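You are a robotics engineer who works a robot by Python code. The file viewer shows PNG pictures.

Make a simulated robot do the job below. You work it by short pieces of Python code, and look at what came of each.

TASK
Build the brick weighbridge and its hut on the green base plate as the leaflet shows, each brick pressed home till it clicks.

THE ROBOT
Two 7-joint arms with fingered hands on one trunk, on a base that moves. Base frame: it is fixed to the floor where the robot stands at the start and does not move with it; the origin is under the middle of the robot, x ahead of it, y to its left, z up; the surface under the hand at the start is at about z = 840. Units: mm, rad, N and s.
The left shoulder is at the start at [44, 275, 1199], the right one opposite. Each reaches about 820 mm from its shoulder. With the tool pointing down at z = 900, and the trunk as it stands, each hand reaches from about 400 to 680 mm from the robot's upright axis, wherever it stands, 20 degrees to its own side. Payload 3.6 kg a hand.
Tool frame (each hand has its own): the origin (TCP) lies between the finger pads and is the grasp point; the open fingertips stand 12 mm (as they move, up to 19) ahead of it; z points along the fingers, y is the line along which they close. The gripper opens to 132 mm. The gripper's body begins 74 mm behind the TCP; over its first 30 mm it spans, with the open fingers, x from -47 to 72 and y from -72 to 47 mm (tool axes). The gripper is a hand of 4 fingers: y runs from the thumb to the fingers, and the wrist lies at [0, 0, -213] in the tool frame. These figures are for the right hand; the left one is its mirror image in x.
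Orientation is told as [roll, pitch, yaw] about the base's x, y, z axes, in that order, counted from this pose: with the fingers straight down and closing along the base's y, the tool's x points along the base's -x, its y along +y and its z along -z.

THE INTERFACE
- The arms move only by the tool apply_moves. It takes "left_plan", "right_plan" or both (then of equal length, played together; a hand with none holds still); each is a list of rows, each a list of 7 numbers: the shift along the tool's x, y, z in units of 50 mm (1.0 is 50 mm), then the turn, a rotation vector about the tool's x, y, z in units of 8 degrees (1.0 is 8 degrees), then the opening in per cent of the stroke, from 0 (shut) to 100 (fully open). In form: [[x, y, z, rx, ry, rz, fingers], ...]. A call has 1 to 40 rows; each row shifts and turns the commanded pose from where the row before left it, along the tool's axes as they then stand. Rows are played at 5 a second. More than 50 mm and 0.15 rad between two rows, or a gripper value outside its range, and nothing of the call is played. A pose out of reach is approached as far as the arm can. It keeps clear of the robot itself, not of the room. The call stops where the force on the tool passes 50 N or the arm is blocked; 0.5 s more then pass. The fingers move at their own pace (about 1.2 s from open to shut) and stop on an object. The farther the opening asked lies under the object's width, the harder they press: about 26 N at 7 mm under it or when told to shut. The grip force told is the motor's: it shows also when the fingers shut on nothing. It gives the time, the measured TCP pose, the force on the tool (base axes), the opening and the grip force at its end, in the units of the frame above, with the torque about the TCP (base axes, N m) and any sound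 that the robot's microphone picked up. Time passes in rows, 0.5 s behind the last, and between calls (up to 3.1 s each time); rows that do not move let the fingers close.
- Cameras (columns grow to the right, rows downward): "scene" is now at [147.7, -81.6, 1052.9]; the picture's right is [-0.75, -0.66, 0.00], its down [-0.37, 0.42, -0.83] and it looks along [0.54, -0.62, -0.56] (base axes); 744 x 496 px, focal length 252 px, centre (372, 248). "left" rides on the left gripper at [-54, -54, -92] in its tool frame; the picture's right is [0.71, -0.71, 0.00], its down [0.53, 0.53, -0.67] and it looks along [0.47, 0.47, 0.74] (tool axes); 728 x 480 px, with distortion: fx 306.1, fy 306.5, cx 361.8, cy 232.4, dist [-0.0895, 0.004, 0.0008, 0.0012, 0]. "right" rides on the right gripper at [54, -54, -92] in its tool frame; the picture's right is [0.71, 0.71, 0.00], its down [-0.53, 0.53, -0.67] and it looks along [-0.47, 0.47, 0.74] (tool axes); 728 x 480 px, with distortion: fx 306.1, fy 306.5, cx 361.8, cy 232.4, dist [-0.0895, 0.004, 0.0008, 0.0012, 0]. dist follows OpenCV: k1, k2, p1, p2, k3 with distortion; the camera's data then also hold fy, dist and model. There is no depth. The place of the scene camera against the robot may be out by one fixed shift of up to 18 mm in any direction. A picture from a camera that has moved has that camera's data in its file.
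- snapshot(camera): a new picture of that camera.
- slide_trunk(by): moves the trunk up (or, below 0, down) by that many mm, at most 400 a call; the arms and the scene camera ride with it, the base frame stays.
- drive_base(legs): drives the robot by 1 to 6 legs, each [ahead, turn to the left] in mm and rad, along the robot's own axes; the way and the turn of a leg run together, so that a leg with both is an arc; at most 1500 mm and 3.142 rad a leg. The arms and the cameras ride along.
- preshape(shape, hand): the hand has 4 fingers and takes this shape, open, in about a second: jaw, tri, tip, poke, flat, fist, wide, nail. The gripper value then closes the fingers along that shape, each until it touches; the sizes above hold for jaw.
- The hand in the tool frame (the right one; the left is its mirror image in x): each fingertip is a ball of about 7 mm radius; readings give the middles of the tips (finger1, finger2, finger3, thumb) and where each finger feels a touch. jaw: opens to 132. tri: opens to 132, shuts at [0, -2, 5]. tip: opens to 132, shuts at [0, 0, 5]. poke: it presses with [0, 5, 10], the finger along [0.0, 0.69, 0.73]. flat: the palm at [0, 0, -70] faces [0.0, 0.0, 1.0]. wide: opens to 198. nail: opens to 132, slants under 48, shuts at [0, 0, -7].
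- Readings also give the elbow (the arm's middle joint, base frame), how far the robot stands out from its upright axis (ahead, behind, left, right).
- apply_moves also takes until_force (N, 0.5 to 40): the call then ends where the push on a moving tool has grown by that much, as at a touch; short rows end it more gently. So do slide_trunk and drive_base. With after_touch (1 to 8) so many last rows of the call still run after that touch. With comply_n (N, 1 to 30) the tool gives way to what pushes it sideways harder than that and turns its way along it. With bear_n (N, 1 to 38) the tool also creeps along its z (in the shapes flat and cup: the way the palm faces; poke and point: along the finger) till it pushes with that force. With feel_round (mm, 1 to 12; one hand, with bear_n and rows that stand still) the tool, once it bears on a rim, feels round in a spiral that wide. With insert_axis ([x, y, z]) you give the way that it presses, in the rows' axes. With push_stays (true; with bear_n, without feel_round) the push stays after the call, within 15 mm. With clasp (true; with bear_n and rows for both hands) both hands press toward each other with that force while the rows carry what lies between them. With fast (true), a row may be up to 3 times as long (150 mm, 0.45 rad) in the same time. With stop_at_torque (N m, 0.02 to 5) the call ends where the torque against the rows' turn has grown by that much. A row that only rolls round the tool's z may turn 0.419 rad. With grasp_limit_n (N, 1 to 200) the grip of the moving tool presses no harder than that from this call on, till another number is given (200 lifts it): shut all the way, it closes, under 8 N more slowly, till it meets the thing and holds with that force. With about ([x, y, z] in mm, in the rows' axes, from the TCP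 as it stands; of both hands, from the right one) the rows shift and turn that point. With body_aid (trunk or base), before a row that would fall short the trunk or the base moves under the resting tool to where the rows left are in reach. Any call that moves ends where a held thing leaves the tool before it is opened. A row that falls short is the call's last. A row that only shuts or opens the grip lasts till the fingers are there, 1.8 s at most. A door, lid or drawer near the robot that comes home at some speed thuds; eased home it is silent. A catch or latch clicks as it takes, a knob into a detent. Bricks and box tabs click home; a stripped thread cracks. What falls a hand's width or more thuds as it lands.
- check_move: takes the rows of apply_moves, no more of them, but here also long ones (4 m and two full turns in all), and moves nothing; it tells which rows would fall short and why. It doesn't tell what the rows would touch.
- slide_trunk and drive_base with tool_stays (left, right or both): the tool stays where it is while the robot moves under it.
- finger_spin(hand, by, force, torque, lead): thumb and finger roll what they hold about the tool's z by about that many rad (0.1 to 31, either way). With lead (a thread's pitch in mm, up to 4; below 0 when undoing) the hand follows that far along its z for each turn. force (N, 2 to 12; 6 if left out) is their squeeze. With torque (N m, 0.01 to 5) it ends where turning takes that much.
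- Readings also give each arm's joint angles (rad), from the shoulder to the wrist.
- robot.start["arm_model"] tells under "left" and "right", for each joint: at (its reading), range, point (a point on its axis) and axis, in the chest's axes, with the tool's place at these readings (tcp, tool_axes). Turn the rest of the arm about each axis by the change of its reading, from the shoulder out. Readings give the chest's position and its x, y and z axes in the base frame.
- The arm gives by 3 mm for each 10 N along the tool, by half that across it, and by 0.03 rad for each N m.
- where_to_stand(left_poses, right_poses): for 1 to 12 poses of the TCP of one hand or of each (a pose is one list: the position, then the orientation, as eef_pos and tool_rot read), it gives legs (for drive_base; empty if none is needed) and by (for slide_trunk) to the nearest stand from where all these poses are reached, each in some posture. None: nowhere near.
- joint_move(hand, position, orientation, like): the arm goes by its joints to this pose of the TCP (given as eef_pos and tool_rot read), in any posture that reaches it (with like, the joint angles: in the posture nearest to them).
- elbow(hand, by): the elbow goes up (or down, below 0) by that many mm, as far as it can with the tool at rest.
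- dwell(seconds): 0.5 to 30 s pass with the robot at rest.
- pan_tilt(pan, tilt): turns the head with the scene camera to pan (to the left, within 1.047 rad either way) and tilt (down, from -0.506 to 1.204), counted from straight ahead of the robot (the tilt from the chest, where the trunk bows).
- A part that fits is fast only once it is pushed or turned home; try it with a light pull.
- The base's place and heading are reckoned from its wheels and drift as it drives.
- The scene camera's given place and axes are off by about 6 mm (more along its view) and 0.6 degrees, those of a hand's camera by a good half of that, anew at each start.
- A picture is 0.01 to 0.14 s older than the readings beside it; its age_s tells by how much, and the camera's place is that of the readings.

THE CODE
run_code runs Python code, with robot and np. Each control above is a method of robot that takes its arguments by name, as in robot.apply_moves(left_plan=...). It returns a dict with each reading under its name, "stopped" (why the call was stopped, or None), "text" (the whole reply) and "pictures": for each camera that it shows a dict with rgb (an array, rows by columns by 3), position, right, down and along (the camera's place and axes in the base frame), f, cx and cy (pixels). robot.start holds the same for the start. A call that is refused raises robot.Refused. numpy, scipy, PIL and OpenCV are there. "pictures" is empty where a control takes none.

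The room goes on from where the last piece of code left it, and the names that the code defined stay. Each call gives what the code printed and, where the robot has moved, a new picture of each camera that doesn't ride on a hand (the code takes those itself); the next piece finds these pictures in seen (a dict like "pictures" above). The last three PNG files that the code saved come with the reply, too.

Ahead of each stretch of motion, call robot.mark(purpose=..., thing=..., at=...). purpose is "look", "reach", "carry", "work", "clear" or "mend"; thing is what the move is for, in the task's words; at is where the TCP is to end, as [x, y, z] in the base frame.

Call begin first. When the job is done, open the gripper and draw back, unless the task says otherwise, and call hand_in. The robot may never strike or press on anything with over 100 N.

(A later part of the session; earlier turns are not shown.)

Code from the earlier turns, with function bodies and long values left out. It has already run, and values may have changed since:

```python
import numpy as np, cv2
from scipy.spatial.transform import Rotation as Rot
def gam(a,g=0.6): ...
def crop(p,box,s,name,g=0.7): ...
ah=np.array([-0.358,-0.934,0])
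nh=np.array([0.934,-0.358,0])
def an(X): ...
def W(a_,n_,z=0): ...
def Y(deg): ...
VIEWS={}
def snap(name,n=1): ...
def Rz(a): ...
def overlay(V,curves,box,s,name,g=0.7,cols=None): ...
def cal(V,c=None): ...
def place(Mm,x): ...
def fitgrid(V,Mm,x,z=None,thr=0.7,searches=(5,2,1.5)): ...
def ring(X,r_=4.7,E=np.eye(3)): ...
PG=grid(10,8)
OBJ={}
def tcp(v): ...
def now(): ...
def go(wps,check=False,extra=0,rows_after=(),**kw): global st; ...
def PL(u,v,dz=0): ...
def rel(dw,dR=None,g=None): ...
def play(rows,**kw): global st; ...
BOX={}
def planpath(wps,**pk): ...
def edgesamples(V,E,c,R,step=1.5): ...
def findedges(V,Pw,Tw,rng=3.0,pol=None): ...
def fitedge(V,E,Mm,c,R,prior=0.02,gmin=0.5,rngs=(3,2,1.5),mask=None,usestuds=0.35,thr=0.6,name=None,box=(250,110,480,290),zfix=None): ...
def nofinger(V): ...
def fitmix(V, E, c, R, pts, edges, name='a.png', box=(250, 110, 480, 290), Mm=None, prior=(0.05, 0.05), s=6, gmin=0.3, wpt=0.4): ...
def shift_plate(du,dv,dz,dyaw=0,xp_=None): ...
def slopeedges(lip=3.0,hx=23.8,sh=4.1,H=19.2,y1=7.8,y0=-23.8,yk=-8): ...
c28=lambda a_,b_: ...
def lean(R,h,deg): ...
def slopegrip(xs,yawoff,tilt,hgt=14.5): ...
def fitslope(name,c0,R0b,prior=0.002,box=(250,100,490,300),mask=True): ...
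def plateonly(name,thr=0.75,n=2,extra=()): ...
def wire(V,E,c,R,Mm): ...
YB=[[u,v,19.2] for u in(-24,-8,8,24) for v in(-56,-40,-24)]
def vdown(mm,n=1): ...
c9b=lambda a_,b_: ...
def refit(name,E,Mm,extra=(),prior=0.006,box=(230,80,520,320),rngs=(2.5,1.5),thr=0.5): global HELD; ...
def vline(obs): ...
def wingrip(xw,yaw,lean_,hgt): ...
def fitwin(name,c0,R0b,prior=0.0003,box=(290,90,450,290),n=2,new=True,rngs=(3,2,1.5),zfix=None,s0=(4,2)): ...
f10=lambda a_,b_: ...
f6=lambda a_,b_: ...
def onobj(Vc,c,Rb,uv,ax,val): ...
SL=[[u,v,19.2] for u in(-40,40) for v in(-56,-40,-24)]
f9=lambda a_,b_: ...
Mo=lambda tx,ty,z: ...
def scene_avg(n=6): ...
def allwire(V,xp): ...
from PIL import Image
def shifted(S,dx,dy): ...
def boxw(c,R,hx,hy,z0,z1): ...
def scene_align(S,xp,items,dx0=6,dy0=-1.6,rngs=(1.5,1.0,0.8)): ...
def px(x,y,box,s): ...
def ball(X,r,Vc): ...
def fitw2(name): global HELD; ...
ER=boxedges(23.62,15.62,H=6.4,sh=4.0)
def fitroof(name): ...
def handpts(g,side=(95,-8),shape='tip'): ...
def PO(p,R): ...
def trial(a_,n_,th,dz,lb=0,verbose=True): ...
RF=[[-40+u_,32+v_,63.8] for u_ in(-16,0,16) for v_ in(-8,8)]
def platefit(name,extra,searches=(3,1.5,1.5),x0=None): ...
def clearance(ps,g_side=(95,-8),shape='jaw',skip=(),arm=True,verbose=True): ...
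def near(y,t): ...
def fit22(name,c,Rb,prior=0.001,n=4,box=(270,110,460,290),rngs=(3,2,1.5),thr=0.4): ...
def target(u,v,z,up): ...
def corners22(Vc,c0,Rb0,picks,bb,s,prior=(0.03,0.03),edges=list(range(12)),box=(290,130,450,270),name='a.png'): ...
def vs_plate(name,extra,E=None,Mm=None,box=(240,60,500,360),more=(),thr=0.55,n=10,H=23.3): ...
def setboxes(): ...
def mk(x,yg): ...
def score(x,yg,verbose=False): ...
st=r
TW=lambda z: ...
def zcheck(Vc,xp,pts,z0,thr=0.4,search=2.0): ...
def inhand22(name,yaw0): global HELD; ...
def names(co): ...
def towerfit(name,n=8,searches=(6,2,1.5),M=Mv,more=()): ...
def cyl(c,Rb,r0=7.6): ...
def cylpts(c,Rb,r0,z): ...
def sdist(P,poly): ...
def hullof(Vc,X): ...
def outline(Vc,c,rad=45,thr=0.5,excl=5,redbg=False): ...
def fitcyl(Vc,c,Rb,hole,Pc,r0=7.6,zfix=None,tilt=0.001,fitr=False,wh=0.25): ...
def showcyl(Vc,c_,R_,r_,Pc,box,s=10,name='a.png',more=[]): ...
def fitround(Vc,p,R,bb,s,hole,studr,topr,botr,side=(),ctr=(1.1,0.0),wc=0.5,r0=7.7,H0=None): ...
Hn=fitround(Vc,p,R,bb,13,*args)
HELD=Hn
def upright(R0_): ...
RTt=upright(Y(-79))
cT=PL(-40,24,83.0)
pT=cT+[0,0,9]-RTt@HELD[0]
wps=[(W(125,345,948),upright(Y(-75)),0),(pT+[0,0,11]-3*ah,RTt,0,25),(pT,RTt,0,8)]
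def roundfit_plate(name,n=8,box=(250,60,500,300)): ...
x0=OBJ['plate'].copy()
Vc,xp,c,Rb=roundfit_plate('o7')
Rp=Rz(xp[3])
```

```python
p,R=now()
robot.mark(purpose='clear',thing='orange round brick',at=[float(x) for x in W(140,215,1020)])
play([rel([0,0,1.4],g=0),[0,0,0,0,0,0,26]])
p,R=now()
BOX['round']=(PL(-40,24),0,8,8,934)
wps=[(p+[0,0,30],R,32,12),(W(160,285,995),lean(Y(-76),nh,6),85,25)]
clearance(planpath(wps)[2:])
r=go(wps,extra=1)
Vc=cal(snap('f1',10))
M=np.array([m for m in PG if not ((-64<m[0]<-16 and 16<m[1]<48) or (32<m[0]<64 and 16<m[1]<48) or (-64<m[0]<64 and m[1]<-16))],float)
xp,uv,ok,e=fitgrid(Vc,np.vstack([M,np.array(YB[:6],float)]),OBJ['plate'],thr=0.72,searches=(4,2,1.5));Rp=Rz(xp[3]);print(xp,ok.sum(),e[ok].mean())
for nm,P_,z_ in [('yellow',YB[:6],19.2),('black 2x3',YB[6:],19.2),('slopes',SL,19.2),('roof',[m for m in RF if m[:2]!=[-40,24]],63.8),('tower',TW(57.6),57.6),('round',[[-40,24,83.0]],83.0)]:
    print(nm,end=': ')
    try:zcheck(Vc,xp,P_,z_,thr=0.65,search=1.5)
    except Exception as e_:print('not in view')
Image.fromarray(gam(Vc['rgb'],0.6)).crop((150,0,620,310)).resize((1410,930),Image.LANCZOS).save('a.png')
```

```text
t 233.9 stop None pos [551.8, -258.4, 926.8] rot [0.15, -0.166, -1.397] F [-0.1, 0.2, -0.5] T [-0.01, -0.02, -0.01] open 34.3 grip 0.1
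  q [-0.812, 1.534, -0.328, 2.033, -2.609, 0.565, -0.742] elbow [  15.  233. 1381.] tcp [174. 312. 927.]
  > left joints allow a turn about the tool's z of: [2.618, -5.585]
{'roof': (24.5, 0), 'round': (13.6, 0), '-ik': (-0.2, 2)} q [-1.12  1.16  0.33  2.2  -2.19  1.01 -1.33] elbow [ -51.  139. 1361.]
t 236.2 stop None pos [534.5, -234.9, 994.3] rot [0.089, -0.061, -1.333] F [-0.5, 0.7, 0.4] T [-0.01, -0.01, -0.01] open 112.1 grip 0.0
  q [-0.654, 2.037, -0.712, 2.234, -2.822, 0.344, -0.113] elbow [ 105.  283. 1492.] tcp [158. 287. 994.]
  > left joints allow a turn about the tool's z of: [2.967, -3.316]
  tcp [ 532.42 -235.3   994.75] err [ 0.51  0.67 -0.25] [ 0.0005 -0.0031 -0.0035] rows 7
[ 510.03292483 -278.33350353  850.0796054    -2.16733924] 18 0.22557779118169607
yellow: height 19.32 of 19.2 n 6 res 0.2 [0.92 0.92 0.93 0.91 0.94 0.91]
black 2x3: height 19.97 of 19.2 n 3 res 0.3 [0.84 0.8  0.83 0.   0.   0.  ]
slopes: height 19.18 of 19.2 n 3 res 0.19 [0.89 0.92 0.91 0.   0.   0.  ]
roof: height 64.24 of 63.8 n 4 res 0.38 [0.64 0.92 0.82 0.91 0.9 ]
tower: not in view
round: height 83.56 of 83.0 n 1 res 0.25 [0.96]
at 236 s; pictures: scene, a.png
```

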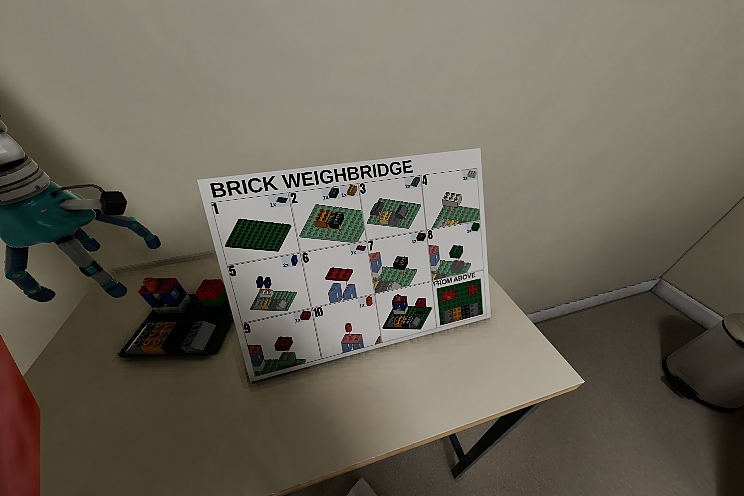

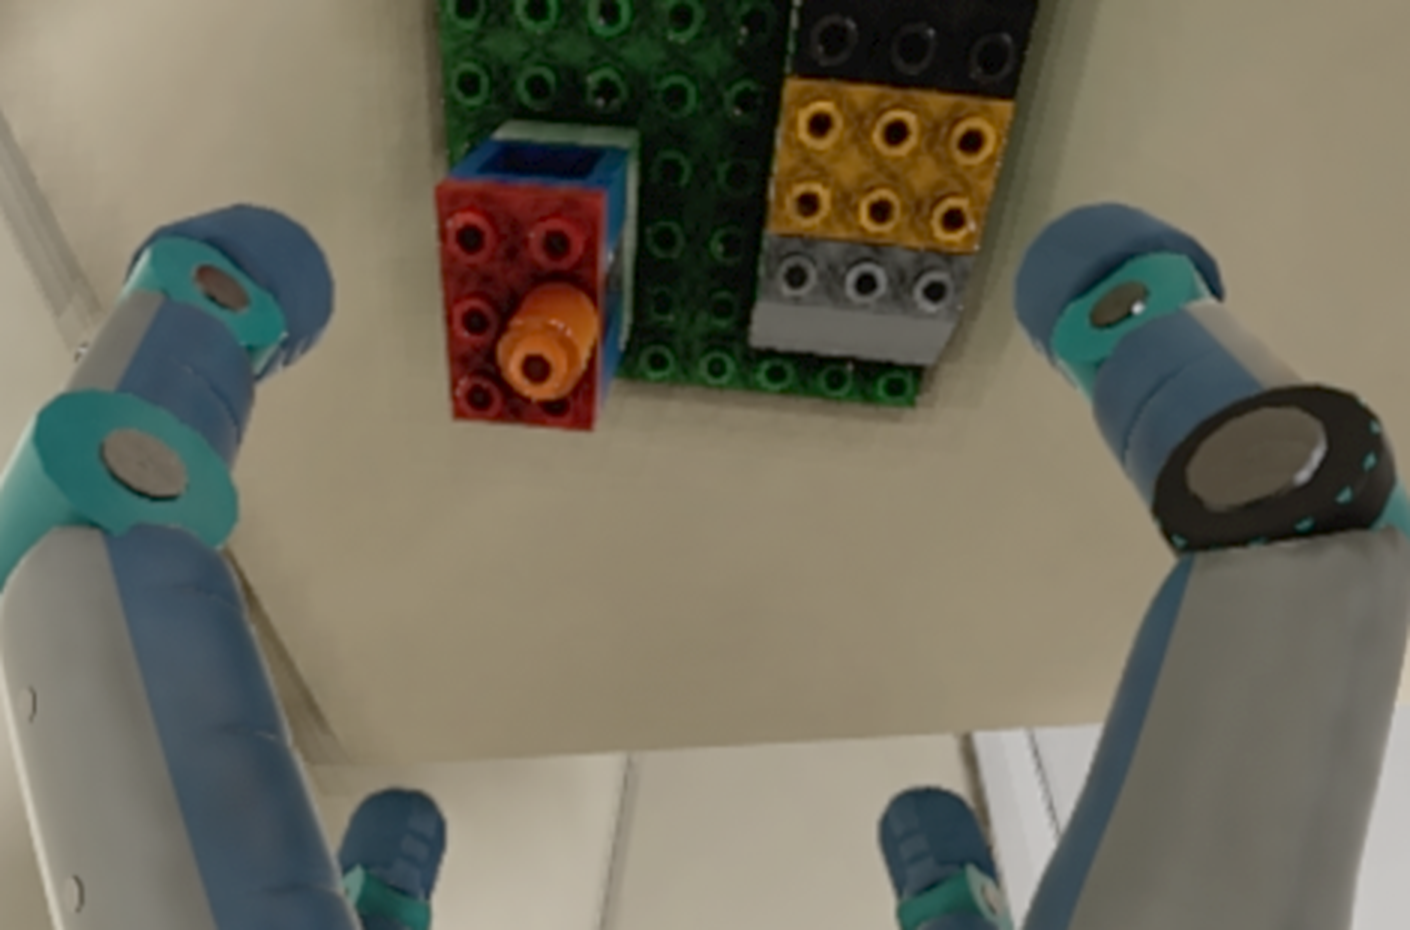

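```python
pE=W(85,235,1010)
wps=[(pE,Y(-72),100,30)]
clearance(planpath(wps))
robot.mark(purpose='clear',thing='finished weighbridge and hut',at=[float(x) for x in pE])
r=go(wps,extra=1)
Sx=scene_avg(10);crop(Sx,(105,255,245,370),9,'a.png',0.55)
V1=VIEWS['n1'];im=Image.fromarray(gam(V1['rgb'],0.8)).crop((510,0,728,250)).resize((872,1000),Image.LANCZOS).rotate(90,expand=True);im.save('b.png')
crop(Sx,(365,265,495,345),10,'c.png',0.8)
```

```text
{'-ik': (-2.9, 1)} q [ 0.59  2.12 -2.17  2.25 -2.83  0.18 -0.34] elbow [  60.  240. 1511.]
t 238.0 stop None pos [511.4, -148.5, 1009.5] rot [-0.006, 0.004, -1.253] F [0.1, 0.7, -0.2] T [0.01, 0.0, 0.01] open 131.7 grip 0.0
  q [0.529, 2.117, -2.108, 2.244, -2.855, 0.164, -0.305] elbow [  64.  242. 1514.] tcp [  86.  235. 1010.]
  > left joints allow a turn about the tool's z of: [2.618, -4.014]
  tcp [ 510.6  -149.48 1009.65] err [-1.46 -1.46 -0.35] [0.0019 0.0064 0.004 ] rows 6
at 238 s; pictures: scene, a.png, b.png, c.png
```

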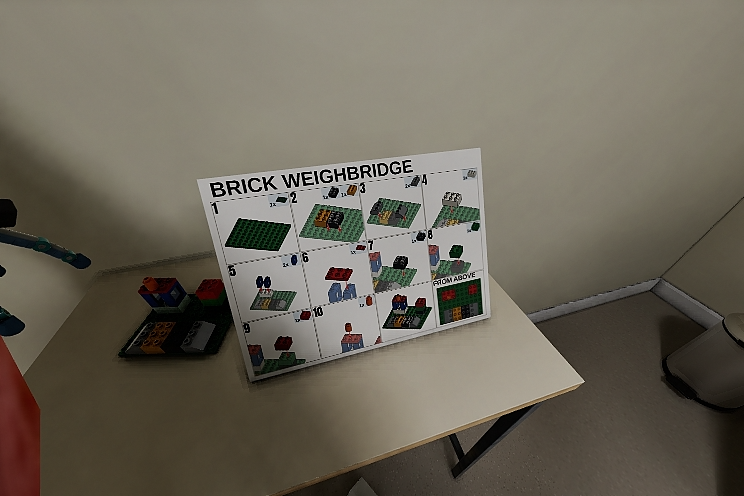

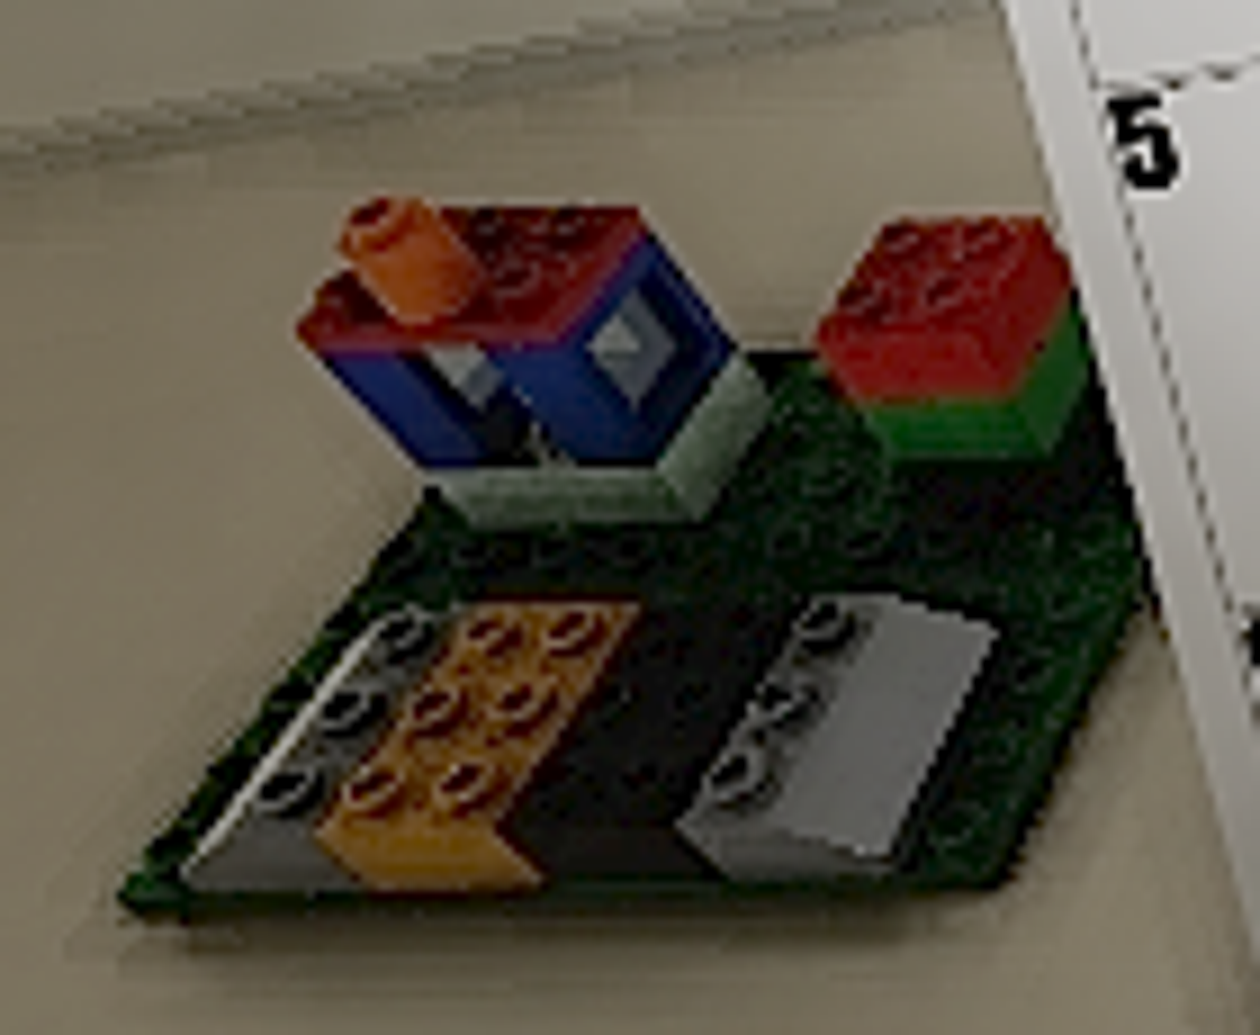

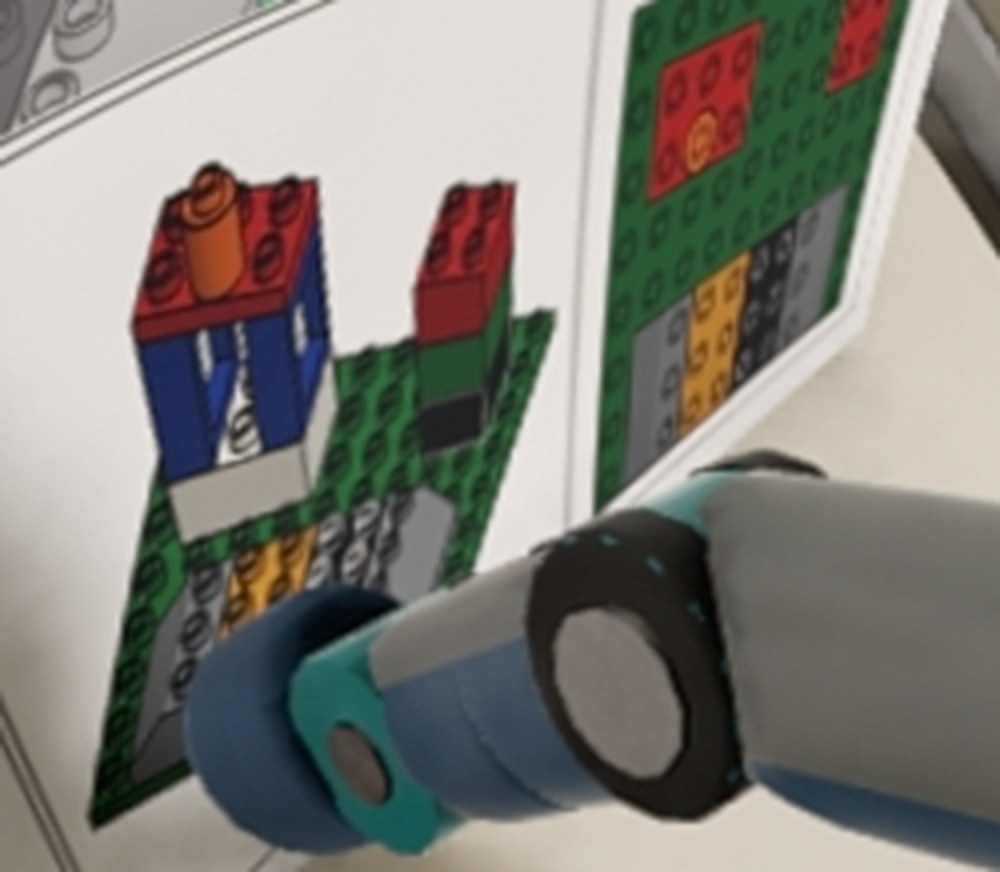

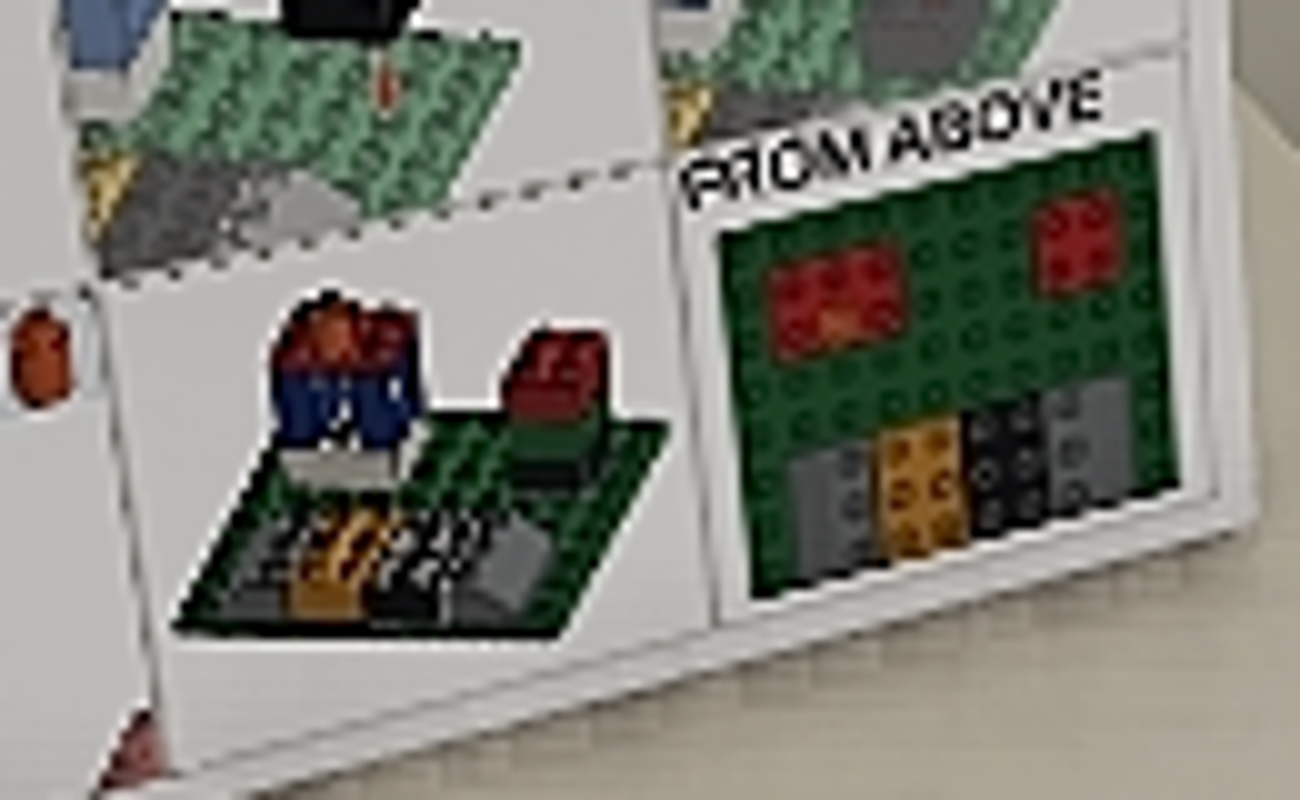

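Request:
hand_in()

```text
Handed in.
```

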